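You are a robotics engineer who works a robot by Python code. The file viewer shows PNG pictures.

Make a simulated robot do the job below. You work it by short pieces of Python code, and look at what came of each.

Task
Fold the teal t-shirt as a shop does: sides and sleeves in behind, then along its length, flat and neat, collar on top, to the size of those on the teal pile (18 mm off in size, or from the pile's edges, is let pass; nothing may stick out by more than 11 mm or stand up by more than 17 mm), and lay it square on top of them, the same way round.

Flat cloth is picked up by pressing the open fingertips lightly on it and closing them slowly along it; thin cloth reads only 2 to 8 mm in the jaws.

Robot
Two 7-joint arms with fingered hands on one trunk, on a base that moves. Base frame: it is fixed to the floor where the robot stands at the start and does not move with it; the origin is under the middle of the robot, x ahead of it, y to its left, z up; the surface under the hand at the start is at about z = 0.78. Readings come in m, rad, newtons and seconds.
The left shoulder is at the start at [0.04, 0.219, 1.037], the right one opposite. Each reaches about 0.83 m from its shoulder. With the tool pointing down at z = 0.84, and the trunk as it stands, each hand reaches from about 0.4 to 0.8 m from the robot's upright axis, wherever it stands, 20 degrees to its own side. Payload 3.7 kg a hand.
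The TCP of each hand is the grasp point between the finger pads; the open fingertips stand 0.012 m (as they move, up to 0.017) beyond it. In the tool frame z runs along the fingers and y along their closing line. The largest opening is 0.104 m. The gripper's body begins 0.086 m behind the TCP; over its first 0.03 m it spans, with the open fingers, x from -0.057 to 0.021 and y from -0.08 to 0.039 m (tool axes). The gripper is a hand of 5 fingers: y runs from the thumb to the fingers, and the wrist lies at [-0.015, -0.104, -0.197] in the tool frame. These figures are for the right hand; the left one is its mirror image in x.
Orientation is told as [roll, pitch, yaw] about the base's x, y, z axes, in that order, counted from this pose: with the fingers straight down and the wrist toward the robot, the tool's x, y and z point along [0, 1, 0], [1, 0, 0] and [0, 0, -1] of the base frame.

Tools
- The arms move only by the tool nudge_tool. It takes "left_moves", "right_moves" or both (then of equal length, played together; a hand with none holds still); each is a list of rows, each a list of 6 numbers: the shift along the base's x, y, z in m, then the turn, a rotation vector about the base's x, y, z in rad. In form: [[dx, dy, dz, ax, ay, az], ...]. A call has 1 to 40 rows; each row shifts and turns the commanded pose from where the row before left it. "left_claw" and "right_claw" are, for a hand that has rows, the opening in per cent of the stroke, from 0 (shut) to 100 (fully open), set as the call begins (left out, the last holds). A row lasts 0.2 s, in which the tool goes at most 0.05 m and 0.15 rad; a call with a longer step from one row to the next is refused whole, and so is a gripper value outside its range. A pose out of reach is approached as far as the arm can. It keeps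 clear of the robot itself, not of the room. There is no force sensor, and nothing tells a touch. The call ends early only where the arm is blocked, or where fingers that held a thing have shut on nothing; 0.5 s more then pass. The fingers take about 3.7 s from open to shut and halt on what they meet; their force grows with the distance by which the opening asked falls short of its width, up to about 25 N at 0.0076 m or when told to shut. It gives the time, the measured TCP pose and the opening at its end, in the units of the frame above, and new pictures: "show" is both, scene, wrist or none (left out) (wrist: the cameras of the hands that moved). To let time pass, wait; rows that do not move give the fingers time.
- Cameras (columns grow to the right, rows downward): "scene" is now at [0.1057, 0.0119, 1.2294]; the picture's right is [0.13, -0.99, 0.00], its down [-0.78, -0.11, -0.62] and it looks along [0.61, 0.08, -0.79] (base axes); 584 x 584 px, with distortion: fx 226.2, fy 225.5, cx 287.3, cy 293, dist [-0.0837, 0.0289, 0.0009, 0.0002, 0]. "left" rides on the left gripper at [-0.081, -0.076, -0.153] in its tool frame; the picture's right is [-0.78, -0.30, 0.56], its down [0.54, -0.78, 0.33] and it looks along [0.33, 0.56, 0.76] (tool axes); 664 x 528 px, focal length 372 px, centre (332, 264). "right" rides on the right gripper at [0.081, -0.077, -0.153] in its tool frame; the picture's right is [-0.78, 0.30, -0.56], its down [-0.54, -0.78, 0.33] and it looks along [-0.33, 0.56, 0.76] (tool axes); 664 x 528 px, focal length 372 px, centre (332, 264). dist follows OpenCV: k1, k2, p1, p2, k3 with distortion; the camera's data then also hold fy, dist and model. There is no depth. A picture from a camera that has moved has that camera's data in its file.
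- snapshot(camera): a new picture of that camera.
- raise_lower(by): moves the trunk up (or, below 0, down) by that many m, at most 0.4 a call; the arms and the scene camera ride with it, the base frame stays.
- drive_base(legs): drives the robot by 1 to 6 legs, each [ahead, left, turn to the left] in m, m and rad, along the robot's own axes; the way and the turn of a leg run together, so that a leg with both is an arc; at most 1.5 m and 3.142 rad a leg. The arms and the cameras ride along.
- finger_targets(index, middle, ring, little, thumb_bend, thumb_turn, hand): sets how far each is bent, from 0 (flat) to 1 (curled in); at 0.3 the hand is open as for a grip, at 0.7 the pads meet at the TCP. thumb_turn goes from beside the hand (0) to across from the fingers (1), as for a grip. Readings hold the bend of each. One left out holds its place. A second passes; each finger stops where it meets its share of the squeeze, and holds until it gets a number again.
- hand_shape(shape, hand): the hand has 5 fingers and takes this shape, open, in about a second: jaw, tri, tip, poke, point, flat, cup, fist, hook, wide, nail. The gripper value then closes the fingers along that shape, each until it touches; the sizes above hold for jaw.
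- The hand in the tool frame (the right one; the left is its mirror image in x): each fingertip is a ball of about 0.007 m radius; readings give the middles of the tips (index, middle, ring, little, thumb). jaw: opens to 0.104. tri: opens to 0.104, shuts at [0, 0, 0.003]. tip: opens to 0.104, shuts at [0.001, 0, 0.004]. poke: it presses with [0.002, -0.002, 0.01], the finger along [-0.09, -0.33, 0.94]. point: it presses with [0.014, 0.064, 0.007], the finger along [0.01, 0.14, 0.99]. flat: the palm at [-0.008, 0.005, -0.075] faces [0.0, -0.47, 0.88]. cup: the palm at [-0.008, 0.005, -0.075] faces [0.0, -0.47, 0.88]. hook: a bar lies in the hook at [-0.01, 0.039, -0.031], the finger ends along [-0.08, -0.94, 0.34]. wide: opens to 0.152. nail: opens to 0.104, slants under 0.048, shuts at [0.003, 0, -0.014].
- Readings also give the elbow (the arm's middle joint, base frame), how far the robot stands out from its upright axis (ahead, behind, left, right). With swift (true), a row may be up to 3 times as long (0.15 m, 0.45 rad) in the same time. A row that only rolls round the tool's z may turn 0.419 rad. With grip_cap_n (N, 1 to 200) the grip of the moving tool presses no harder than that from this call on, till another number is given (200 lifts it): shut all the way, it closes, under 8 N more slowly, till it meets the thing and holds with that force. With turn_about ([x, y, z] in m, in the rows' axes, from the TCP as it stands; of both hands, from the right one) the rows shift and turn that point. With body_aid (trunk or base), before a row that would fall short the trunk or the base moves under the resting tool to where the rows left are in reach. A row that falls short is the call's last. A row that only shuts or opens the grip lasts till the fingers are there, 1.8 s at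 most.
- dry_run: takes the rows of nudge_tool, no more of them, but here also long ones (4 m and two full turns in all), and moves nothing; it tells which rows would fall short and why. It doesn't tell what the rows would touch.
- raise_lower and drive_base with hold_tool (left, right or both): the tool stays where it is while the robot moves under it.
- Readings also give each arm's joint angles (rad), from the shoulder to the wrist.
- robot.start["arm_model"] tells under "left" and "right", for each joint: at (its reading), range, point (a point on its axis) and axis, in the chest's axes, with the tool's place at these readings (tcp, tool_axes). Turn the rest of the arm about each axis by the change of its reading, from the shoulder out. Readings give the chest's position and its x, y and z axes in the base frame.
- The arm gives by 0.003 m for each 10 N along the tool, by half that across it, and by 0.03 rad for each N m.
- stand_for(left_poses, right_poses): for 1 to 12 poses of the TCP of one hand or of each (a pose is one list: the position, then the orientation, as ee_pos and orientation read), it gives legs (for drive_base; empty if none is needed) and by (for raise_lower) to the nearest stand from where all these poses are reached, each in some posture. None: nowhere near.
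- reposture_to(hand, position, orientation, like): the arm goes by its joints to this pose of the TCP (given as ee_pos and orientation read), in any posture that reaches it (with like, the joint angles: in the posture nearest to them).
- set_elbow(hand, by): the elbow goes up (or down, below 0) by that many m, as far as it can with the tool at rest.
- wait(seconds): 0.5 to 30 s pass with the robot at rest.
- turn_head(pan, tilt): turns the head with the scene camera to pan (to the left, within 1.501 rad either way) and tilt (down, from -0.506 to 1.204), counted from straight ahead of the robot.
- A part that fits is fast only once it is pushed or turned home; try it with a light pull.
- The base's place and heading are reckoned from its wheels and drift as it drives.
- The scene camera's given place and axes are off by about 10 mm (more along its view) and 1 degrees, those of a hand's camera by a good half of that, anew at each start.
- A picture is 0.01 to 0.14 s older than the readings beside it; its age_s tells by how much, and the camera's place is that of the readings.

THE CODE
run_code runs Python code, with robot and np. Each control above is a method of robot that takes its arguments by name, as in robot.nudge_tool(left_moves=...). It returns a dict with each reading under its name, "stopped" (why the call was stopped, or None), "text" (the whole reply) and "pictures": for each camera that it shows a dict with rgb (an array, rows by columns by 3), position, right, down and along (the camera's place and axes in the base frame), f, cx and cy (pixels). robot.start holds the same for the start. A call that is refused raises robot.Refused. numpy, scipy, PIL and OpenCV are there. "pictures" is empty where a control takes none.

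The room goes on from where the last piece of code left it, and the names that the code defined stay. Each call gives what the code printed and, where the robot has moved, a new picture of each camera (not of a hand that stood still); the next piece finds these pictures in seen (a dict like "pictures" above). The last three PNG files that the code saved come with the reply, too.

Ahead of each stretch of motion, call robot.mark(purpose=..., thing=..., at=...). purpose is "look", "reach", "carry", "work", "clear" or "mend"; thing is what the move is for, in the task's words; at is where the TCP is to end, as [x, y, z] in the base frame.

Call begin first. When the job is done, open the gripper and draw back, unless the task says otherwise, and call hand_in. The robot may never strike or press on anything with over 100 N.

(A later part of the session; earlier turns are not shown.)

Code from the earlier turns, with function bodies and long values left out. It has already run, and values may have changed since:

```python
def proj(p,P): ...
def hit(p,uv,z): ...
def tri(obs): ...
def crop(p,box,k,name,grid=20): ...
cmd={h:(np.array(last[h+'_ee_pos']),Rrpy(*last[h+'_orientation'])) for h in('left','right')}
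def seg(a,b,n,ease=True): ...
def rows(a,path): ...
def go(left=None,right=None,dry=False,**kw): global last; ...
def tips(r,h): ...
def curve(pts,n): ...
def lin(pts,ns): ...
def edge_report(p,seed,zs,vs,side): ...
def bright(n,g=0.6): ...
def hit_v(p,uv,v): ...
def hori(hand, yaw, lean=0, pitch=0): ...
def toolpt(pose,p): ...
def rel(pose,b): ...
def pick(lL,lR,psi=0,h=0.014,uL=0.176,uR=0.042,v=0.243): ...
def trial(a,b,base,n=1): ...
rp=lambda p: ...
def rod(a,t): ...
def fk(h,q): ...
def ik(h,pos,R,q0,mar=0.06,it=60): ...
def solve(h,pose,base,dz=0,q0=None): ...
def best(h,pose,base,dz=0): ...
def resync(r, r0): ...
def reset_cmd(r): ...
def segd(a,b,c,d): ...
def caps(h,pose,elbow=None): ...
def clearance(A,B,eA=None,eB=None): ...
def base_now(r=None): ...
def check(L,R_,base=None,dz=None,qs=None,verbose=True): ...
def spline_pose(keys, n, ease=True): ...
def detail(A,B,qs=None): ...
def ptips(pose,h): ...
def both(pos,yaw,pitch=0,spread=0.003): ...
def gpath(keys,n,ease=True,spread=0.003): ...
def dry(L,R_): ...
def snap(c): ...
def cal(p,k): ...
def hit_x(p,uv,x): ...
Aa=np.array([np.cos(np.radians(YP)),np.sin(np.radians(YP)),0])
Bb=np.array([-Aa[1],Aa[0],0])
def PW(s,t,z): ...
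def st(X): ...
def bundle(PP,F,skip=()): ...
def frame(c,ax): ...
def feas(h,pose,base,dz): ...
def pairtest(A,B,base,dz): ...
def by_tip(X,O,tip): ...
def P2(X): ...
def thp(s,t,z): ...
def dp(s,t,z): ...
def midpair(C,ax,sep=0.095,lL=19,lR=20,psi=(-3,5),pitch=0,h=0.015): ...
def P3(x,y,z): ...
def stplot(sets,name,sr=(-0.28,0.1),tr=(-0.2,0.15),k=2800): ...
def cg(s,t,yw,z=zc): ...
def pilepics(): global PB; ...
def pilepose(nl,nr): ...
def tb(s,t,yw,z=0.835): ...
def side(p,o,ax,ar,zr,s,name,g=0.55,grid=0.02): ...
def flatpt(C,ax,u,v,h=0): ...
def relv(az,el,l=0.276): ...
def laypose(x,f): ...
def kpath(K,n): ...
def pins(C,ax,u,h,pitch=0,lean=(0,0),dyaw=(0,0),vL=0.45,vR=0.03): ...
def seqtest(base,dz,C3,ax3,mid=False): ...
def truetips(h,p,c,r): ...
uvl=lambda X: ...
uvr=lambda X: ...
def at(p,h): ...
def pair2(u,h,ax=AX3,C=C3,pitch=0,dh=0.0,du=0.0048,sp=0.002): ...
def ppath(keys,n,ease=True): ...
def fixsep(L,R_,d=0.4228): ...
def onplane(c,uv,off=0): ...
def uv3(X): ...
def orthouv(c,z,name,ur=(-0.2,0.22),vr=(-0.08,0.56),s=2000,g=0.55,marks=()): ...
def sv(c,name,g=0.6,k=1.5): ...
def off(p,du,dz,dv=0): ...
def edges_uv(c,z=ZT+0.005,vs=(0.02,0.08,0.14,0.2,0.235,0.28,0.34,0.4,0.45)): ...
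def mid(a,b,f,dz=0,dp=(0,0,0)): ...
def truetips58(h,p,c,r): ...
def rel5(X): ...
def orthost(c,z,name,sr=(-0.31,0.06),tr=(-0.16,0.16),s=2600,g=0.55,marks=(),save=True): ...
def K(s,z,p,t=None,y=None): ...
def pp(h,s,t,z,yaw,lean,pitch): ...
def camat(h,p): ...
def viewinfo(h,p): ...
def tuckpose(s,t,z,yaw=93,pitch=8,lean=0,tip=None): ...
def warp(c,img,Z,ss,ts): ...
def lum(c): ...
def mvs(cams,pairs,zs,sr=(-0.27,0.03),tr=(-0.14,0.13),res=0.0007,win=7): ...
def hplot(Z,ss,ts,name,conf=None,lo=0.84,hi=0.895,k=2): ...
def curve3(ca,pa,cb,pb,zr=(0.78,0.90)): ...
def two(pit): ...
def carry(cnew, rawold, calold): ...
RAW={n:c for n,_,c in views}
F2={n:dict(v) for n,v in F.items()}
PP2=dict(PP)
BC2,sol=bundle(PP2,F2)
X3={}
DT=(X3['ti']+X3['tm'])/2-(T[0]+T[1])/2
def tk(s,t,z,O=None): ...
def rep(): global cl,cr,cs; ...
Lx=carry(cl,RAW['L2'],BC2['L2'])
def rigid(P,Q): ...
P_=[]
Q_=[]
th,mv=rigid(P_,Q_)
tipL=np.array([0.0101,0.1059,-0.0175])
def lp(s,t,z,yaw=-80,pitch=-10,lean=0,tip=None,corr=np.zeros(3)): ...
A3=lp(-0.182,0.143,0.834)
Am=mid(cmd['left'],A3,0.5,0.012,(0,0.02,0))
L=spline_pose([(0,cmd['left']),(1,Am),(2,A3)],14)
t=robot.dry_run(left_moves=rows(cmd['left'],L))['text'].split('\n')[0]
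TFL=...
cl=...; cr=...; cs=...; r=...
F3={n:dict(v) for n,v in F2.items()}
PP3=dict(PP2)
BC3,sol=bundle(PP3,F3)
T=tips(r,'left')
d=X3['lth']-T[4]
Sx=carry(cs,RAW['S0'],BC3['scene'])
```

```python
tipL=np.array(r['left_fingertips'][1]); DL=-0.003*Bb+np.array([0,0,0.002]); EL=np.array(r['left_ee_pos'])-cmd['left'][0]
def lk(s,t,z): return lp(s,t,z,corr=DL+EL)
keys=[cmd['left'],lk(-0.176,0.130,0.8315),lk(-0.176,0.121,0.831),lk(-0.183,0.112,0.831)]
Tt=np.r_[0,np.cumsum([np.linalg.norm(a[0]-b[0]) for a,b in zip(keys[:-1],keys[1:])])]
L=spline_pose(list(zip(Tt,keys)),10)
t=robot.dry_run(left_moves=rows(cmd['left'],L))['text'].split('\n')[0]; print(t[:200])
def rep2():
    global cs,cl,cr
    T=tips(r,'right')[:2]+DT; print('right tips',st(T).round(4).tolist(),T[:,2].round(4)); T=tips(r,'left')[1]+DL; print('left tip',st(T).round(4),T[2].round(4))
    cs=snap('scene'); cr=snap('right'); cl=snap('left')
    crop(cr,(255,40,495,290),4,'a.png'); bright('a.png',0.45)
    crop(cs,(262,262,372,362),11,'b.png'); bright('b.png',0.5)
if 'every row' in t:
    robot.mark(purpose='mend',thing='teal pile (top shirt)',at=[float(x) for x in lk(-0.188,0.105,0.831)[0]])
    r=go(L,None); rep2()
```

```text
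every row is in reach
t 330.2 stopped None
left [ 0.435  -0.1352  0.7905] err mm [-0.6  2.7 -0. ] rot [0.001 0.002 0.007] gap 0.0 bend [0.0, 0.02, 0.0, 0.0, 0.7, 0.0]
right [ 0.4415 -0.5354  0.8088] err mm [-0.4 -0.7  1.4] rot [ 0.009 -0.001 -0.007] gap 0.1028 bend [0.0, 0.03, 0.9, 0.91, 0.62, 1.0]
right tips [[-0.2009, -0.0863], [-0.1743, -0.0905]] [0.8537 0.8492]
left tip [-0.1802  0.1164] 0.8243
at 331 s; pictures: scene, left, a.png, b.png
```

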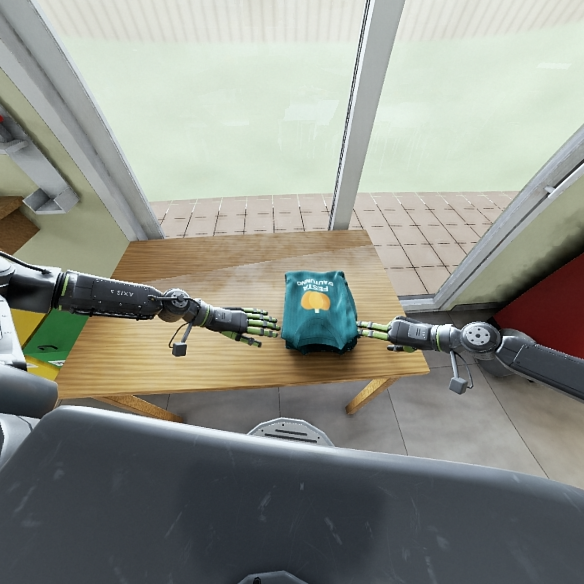

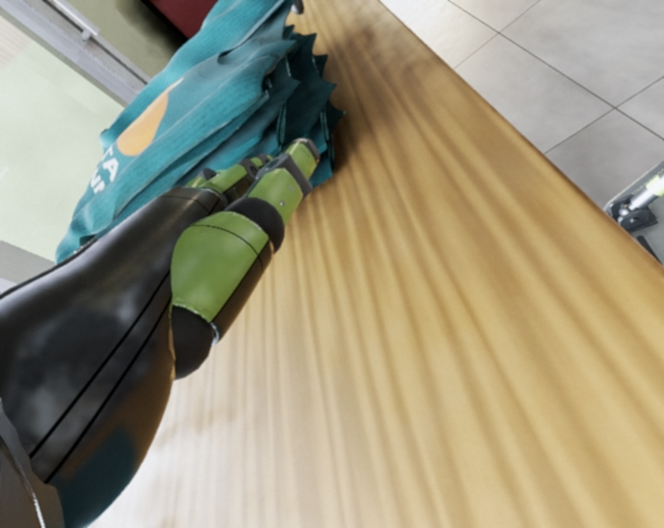

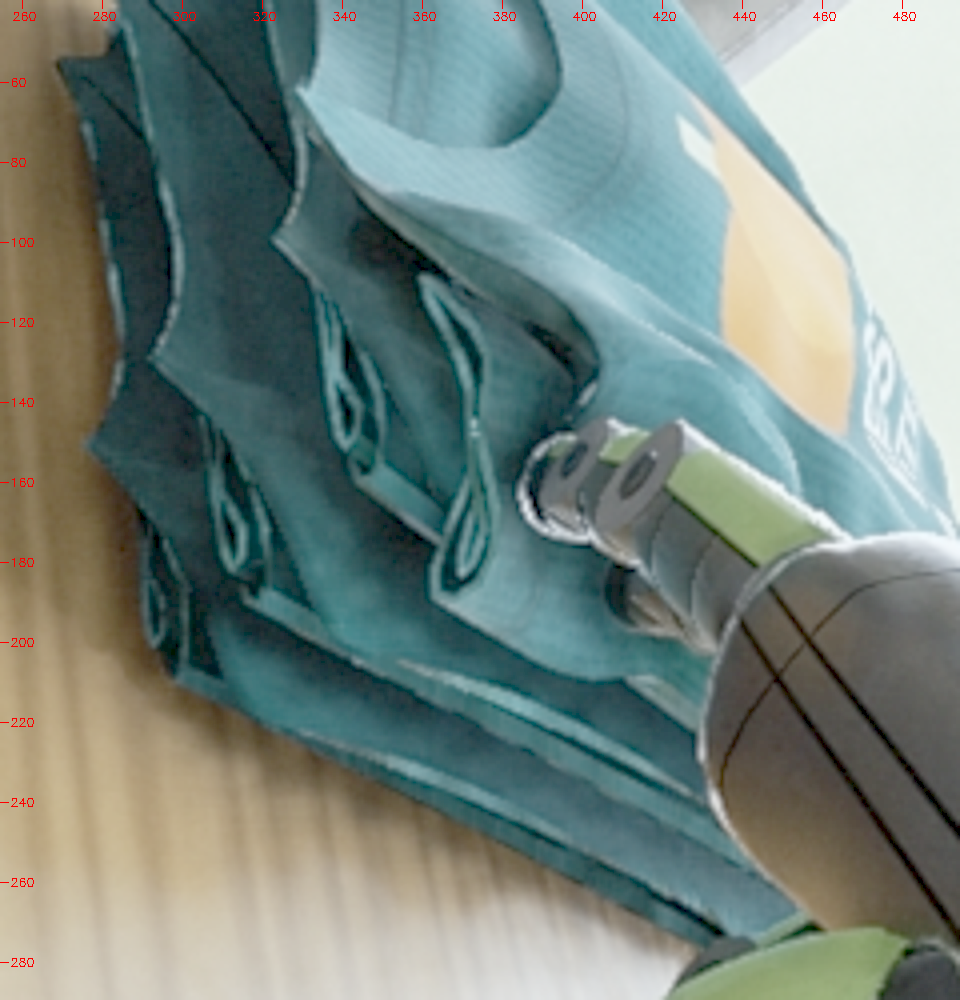

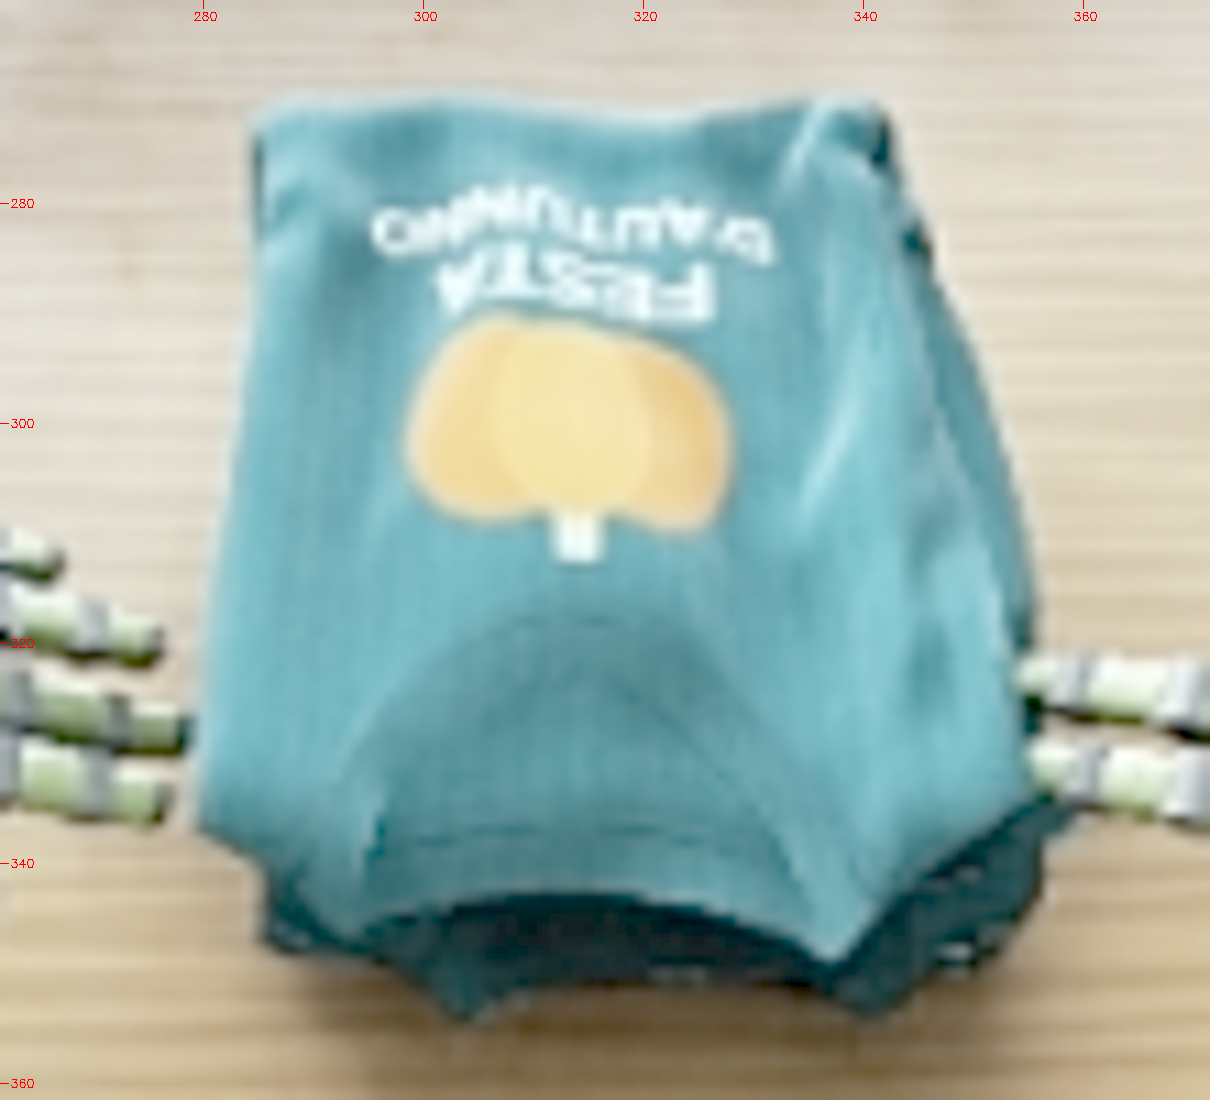

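```python
R_=seg(cmd['right'],(cmd['right'][0]+np.array([0,0,0.0035]),cmd['right'][1]),3)
r=go(None,R_); rep2(); print(r['left_fingertips'][1],r['right_fingertips'][:2])
```

```text
t 334.5 stopped None
left [ 0.4341 -0.1369  0.791 ] err mm [-1.5  1.   0.5] rot [ 0.003  0.003 -0.   ] gap 0.096 bend [0.0, 0.01, 0.0, 0.0, 0.7, 0.0]
right [ 0.4408 -0.534   0.8109] err mm [-1.1  0.7 -0. ] rot [0.    0.002 0.   ] gap 0.1032 bend [0.0, 0.02, 0.9, 0.91, 0.62, 1.0]
right tips [[-0.202, -0.0845], [-0.1764, -0.0858]] [0.8544 0.853 ]
left tip [-0.1811  0.1142] 0.8263
[0.0119, 0.1032, -0.016] [[0.0118, 0.0956, -0.0239], [-0.0113, 0.1038, -0.0165]]
at 334 s; pictures: scene, left, a.png, b.png
```

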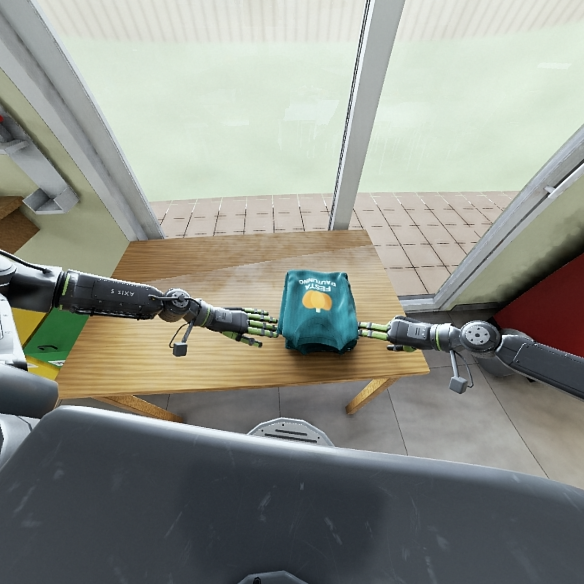

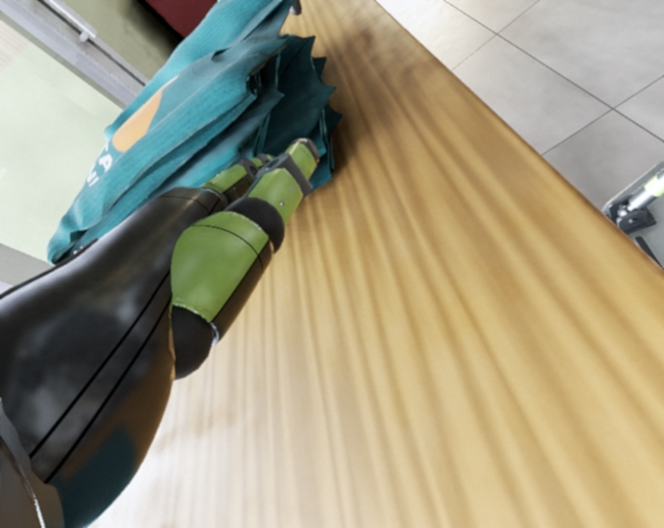

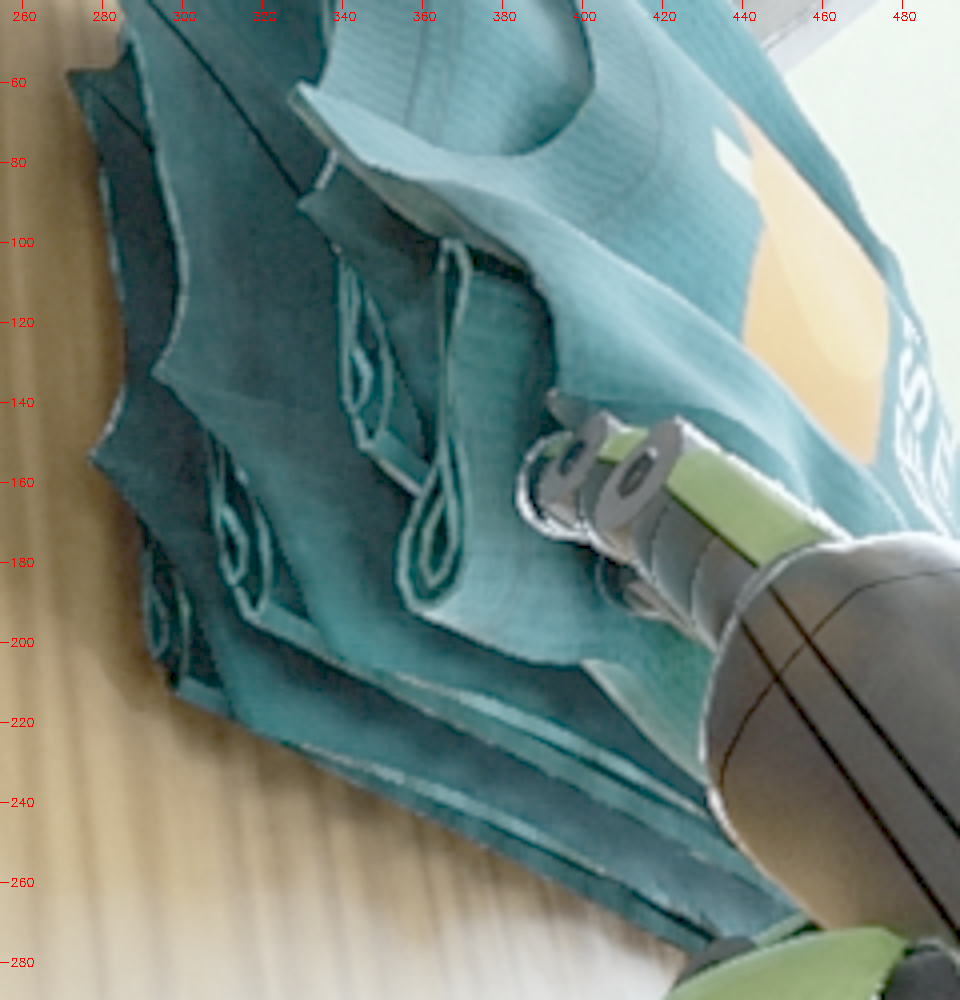

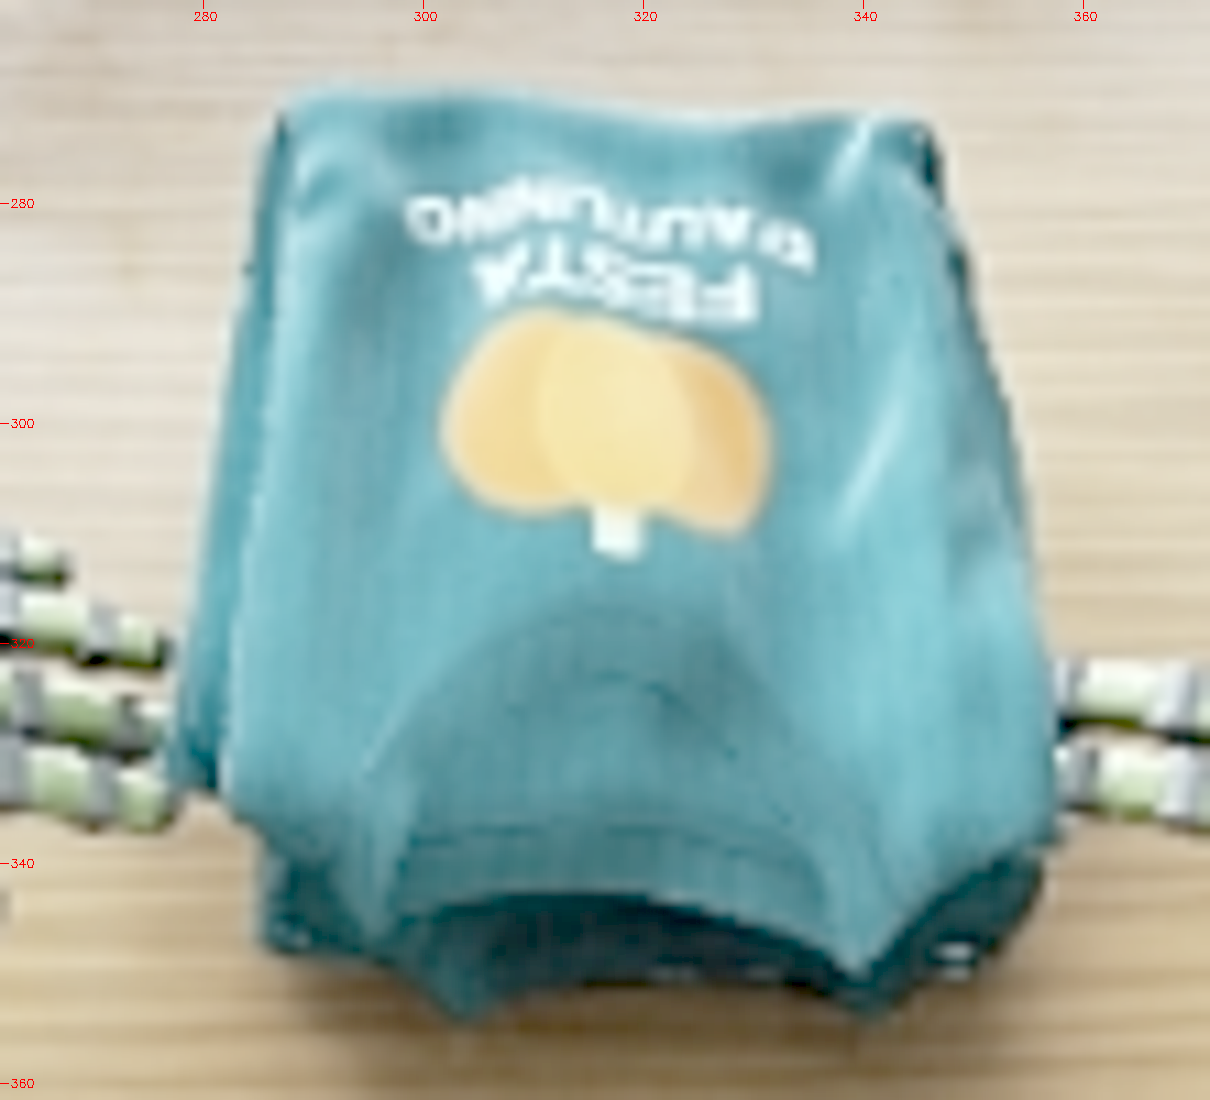

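```python
crop(cl,(30,0,360,290),4,'a.png'); bright('a.png',0.5)
crop(cr,(255,0,520,290),4,'c.png'); bright('c.png',0.45)
crop(cs,(262,300,312,360),20,'b.png'); bright('b.png',0.45)
print(r['text'])
```

```text
time_s: 334.5
left_ee_pos: [0.4341, -0.1369, 0.791]
left_orientation: [-0.002, -0.171, -1.396]
left_finger_gap: 0.096
left_shape: flat
left_bend: [0.0, 0.01, 0.0, 0.0, 0.7, 0.0]
left_fingertips: [[-0.0116, 0.0967, -0.0256], [0.0119, 0.1032, -0.016], [0.0332, 0.0972, -0.0242], [0.0548, 0.0756, -0.0368], [-0.0408, 0.055, -0.0468]]
left_joint angles: [1.545, 1.007, -2.327, 1.932, -0.646, 0.215, 1.677]
left_elbow: [0.311, 0.1878, 1.164]
right_ee_pos: [0.4408, -0.534, 0.8109]
right_orientation: [-0.18, -0.209, 1.267]
right_finger_gap: 0.1032
right_shape: fingers
right_bend: [0.0, 0.02, 0.9, 0.91, 0.62, 1.0]
right_fingertips: [[0.0118, 0.0956, -0.0239], [-0.0113, 0.1038, -0.0165], [-0.0243, -0.018, -0.0429], [-0.0385, -0.0172, -0.0495], [-0.0001, -0.0185, 0.003]]
right_joint angles: [0.932, 1.302, -1.524, 1.916, 2.077, -0.424, -1.361]
right_elbow: [0.1609, -0.805, 1.1221]
right joints allow a turn about the tool's z of: [0.175, -3.665]
trunk travel left (down, up): [-0.419, 0.052]
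robot x, y, heading: [0.0645, -0.2782, -0.053]
stands out: [0.44, 0.33, 0.56, 0.59]
chest position: [0.0666, -0.2799, 1.1821]
chest axes: [[0.9986, -0.0531, -0.0014], [0.0531, 0.9986, 0.0003], [0.0014, -0.0004, 1.0]]
head pan, tilt: [0.134, 0.902]
at 334 s; pictures: a.png, c.png, b.png
```

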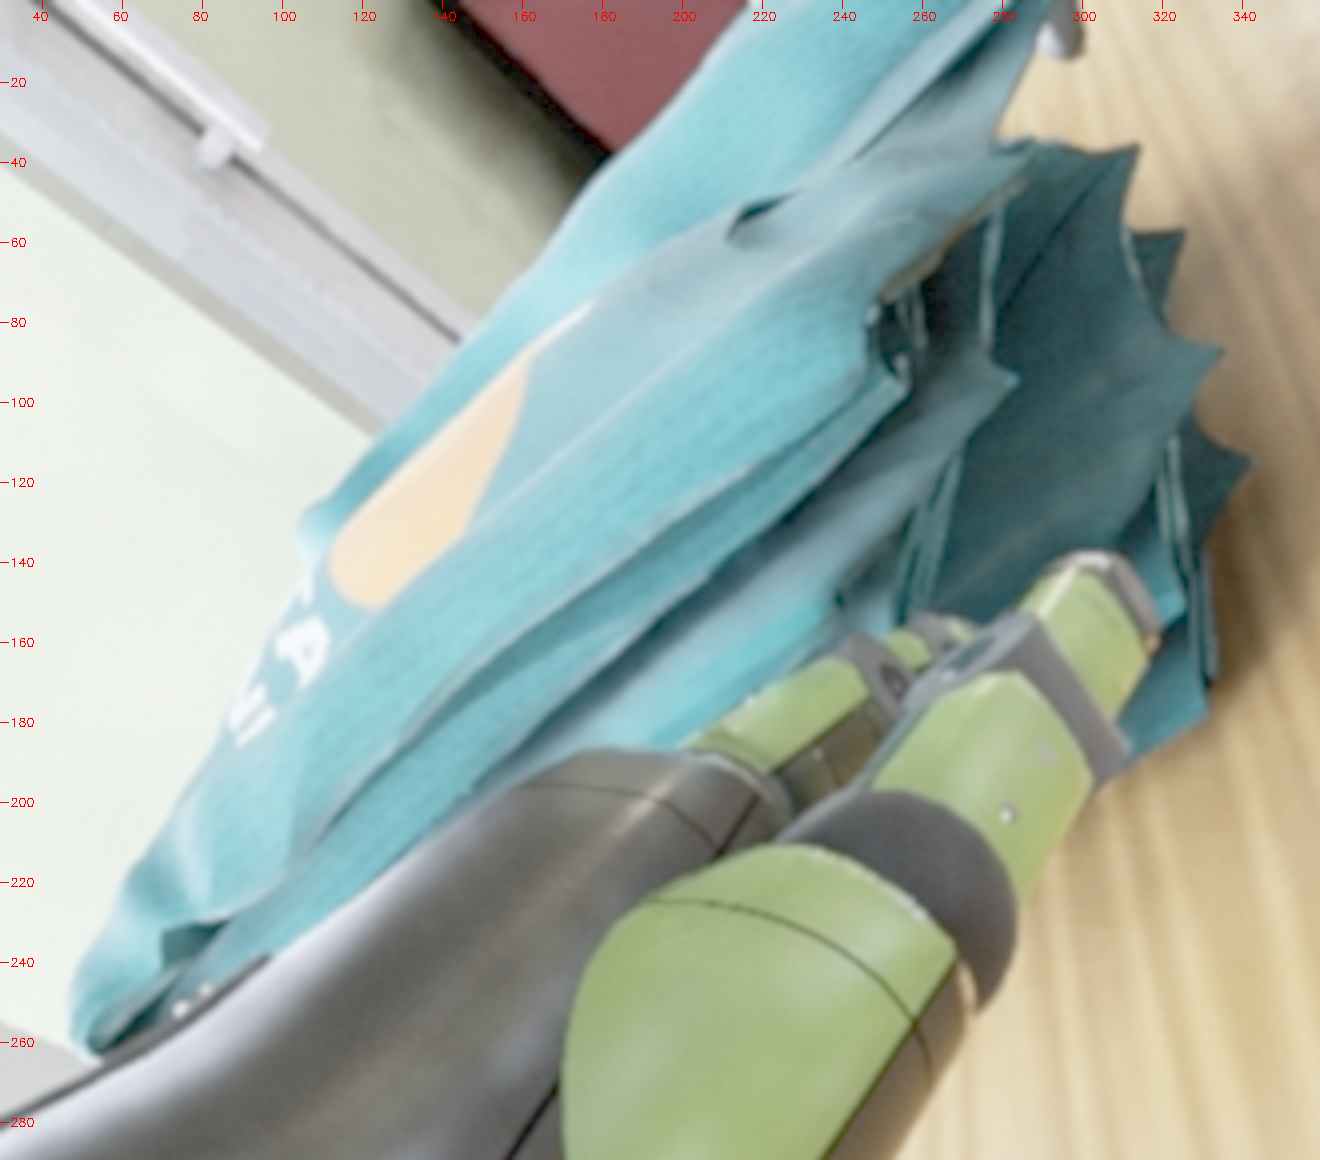

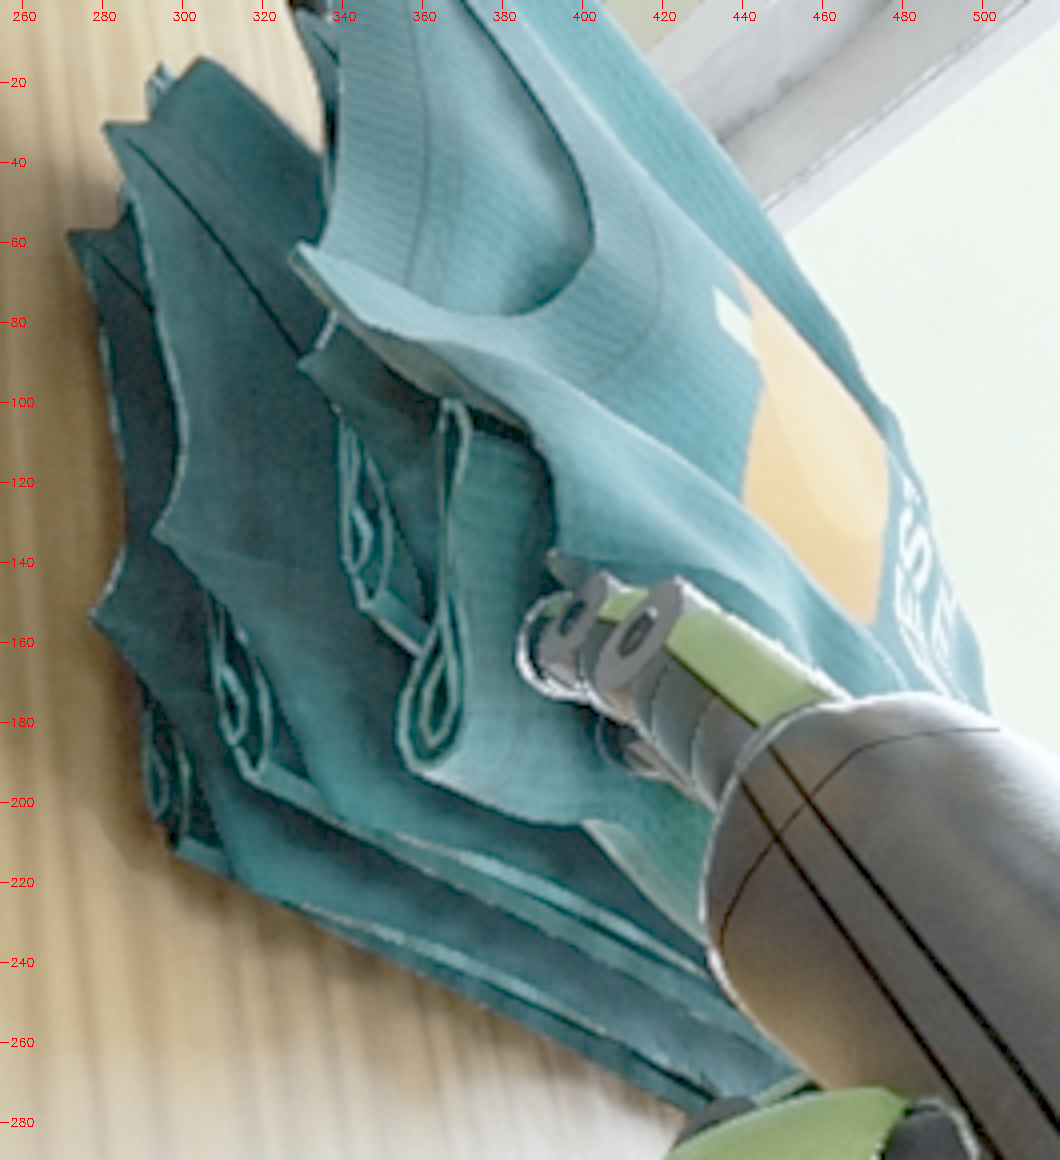

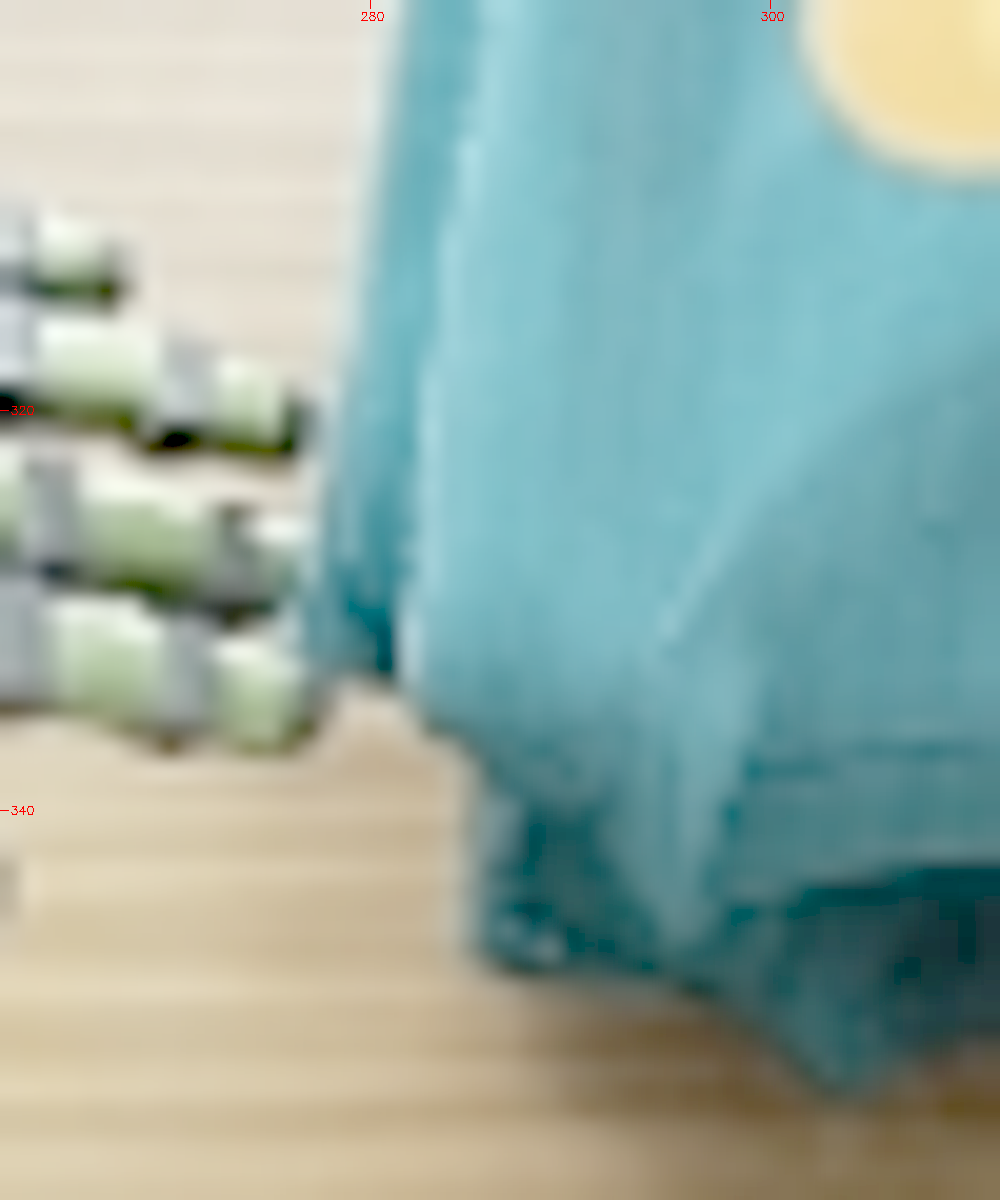

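```python
a=cmd['left']; b=cmd['right']
def sh(p,ds,dt,dz): return (p[0]+ds*Aa+dt*Bb+np.array([0,0,dz]),p[1])
KL=[(0,a),(4,sh(a,0,-0.002,-0.010)),(6,sh(a,0,0.004,-0.014)),(12,sh(a,0,0.05,-0.006))]
KR=[(0,b),(4,sh(b,0,0,0.003)),(6,sh(b,0,-0.006,0.005)),(12,sh(b,0,-0.055,0.008))]
L=spline_pose(KL,14,ease=False); R_=spline_pose(KR,14,ease=False)
t=dry(L,R_); print(t)
if t.startswith('every row'):
    robot.mark(purpose='mend',thing='teal pile (top shirt)',at=[float(x) for x in L[-1][0]])
    r=go(L,R_); rep2(); crop(cl,(30,0,360,290),4,'c.png'); bright('c.png',0.5)
```

```text
every row is in reach
t 337.8 stopped None
left [ 0.4297 -0.0876  0.7855] err mm [-1.3  0.5  1. ] rot [0.001 0.    0.   ] gap 0.096 bend [0.0, 0.0, 0.0, 0.0, 0.7, 0.0]
right [ 0.4453 -0.5893  0.8196] err mm [-1.6  0.2  0.7] rot [0.    0.002 0.   ] gap 0.1028 bend [0.0, 0.02, 0.9, 0.91, 0.62, 1.0]
right tips [[-0.2025, -0.14], [-0.1767, -0.141]] [0.8631 0.8624]
left tip [-0.1825  0.161 ] 0.8247
at 338 s; pictures: scene, right, left, a.png, b.png, c.png
```

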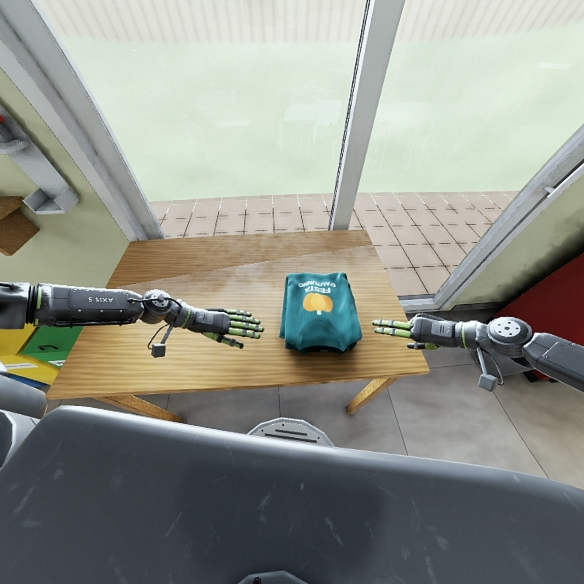

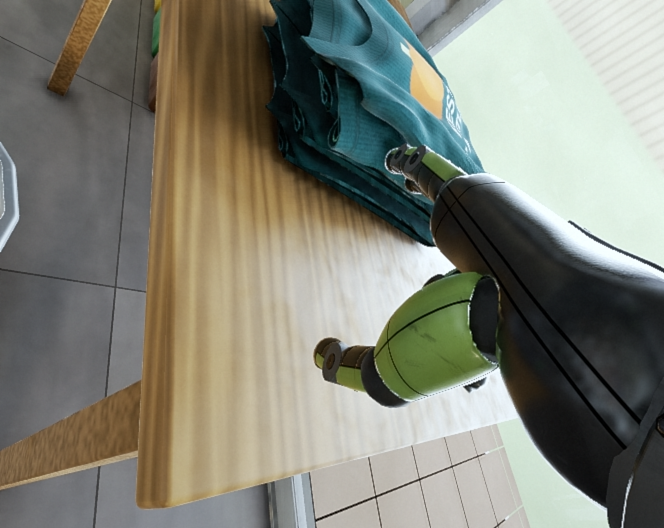

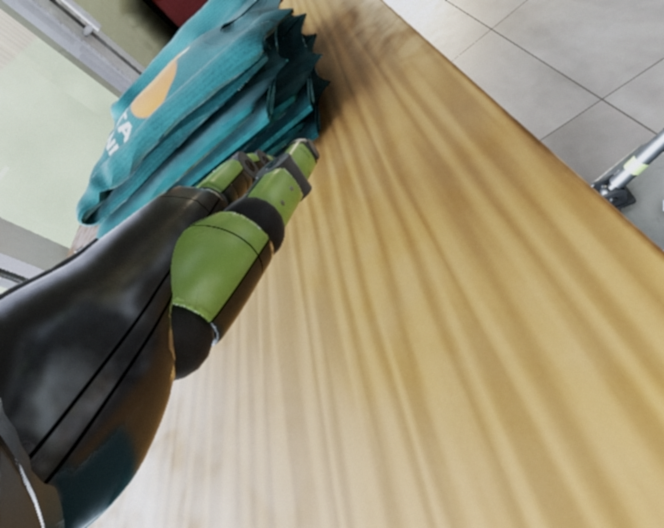

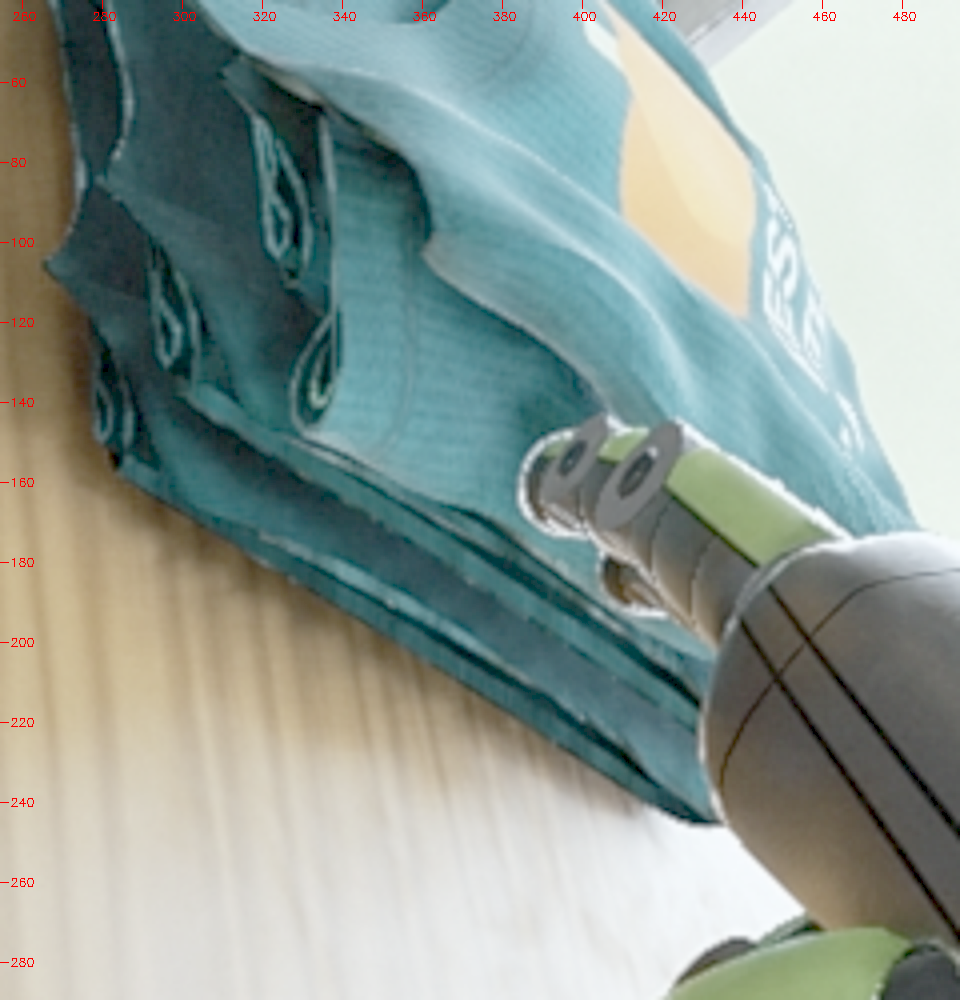

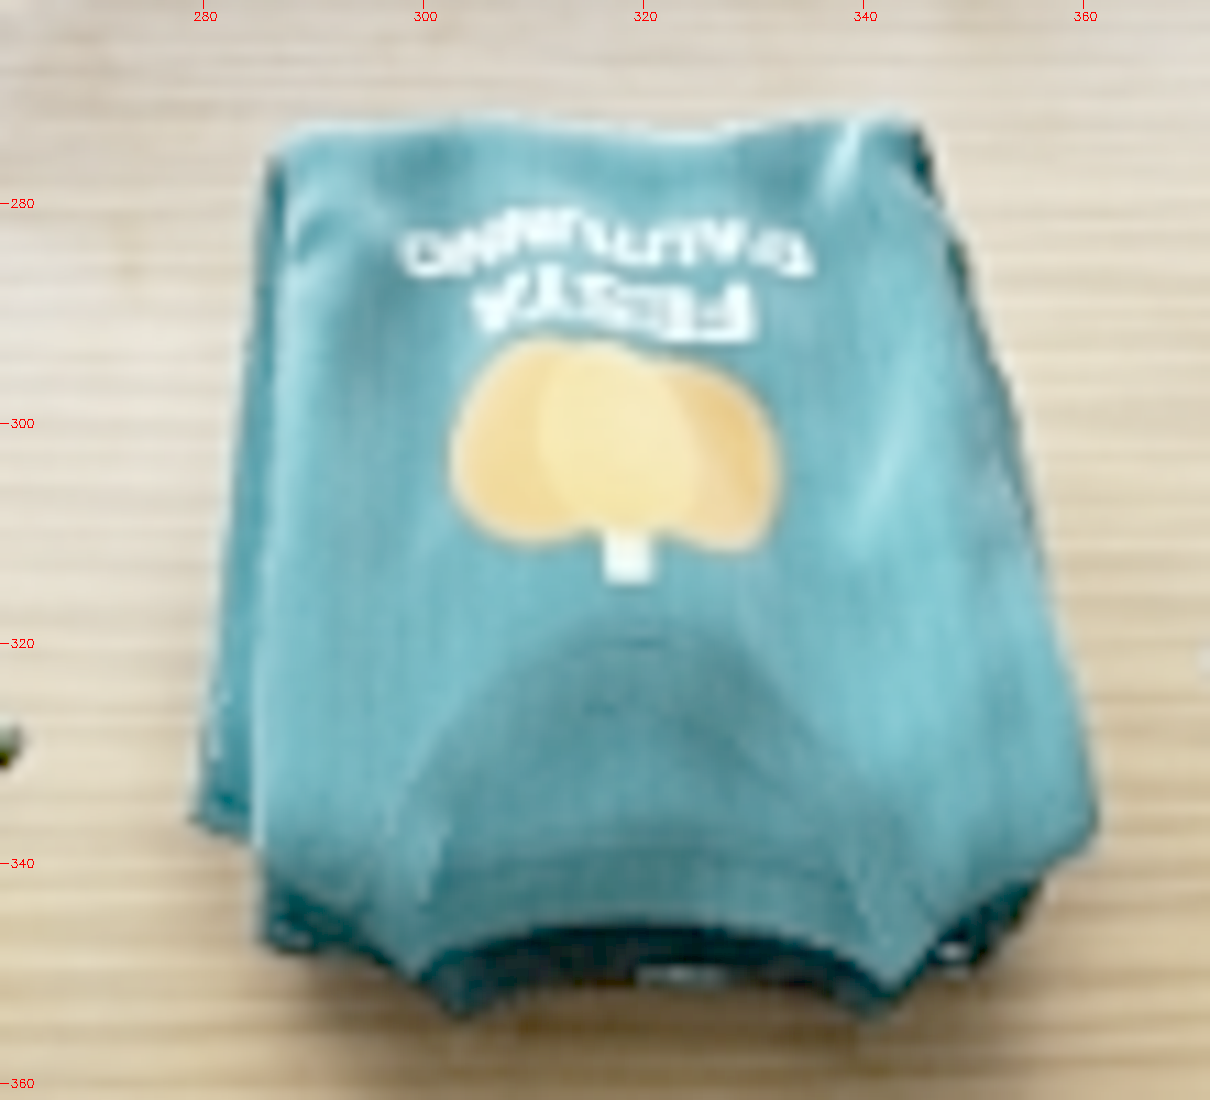

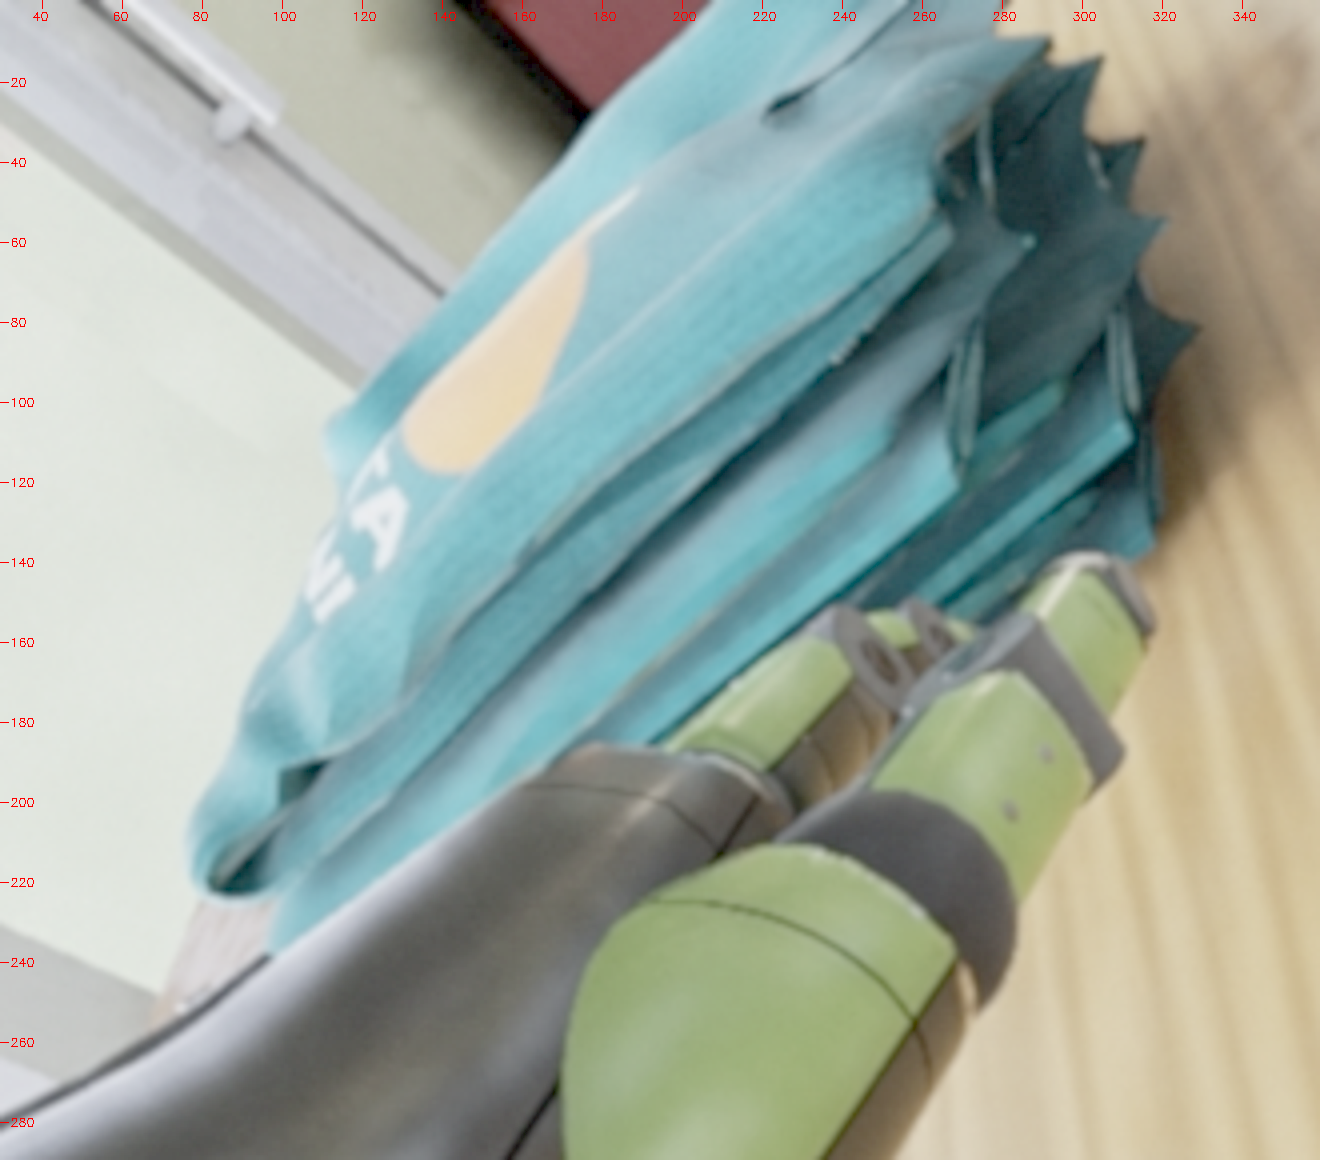

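```python
F4={n:dict(v) for n,v in F3.items()}
for n,uv in {'p2RN':(278.25,84.5),'p3RN':(266.25,105.25),'p3C':(284,156.25),'p2C':(300.75,138.25)}.items(): F4[n]['R4']=uv
for n,uv in {'p2LN':(321.25,53.75),'p3LN':(329.25,81.5),'p2RN':(305,14),'p3RN':(315.75,34)}.items(): F4[n]['L4']=uv
N={'SR4':{'R4':(360.75,103.5),'scene':(361.5,336)},'LN4':{'L4':(291.5,9),'scene':(299.7,350.4)},'SL4':{'L4':(263.25,50.75),'scene':(284.4,338.3)},
'p1L4':{'L4':(269.5,121.25),'scene':(279,336.2)},'stem4':{'L4':(189.5,45),'scene':(316.6,314.5)},'stemR4':{'R4':(401.5,49),'scene':(321,314.5)}}
F4.update(N); PP4=dict(PP3); PP4['R4']=cal(cr,'right'); PP4['L4']=cal(cl,'left')
BC4,sol=bundle(PP4,F4); print(sol.cost)
for n in list(N)+['p2LN','p2RN','p3C']:
    X,e=tri([(BC4[k],uv) for k,uv in F4[n].items()]); X3[n]=X; print(n,st(X).round(4),X[2].round(4),(np.array(e)*1000).round(1))
print('p1RN',st(hit(BC4['R4'],(310,57.5),0.833)).round(4),'p1LN',st(hit(BC4['L4'],(288.5,59.75),0.833)).round(4),'p1C',st(hit(BC4['R4'],(329.5,112.5),0.828)).round(4))
for z in(0.82,0.825,0.83,0.835): print('HR',z,st(hit(BC4['R4'],(329.5,147.5),z)).round(4))
for z in(0.845,0.85): print('hemL',z,st(hit(BC4['L4'],(267.5,58.75),z)).round(4),'flapC',st(hit(BC4['R4'],(335,67),z)).round(4))
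Sx=carry(cs,RAW['S0'],BC4['scene']); orthost(Sx,0.858,'a.png')
```

```text
47.50518836839703
SR4 [-0.2217 -0.1   ] 0.86 [1.4 1.4]
LN4 [-0.2534  0.0594] 0.8521 [1.2 1.2]
SL4 [-0.2258  0.0971] 0.8565 [2. 2.]
p1L4 [-0.2019  0.1119] 0.8246 [0.4 0.4]
stem4 [-0.1644  0.0124] 0.8756 [0.2 0.2]
stemR4 [-0.1633  0.0004] 0.8749 [0.5 0.5]
p2LN [-0.2483  0.0472] 0.8124 [0.7 0.7 1.1 0.5 0.2 0.6]
p2RN [-0.2461 -0.0572] 0.8135 [1.  0.1 0.6 0.4 0.9 1.2]
p3C [-0.2258 -0.0954] 0.7912 [0.1 0.3 0.4]
p1RN [-0.2325 -0.0354] p1LN [-0.231   0.0704] p1C [-0.213  -0.0723]
HR 0.82 [-0.2088 -0.0973]
HR 0.825 [-0.2156 -0.1055]
HR 0.83 [-0.2224 -0.1137]
HR 0.835 [-0.2292 -0.1219]
hemL 0.845 [-0.2215  0.0771] flapC [-0.2212 -0.0477]
hemL 0.85 [-0.2259  0.0953] flapC [-0.2292 -0.0608]
at 338 s; pictures: a.png
```

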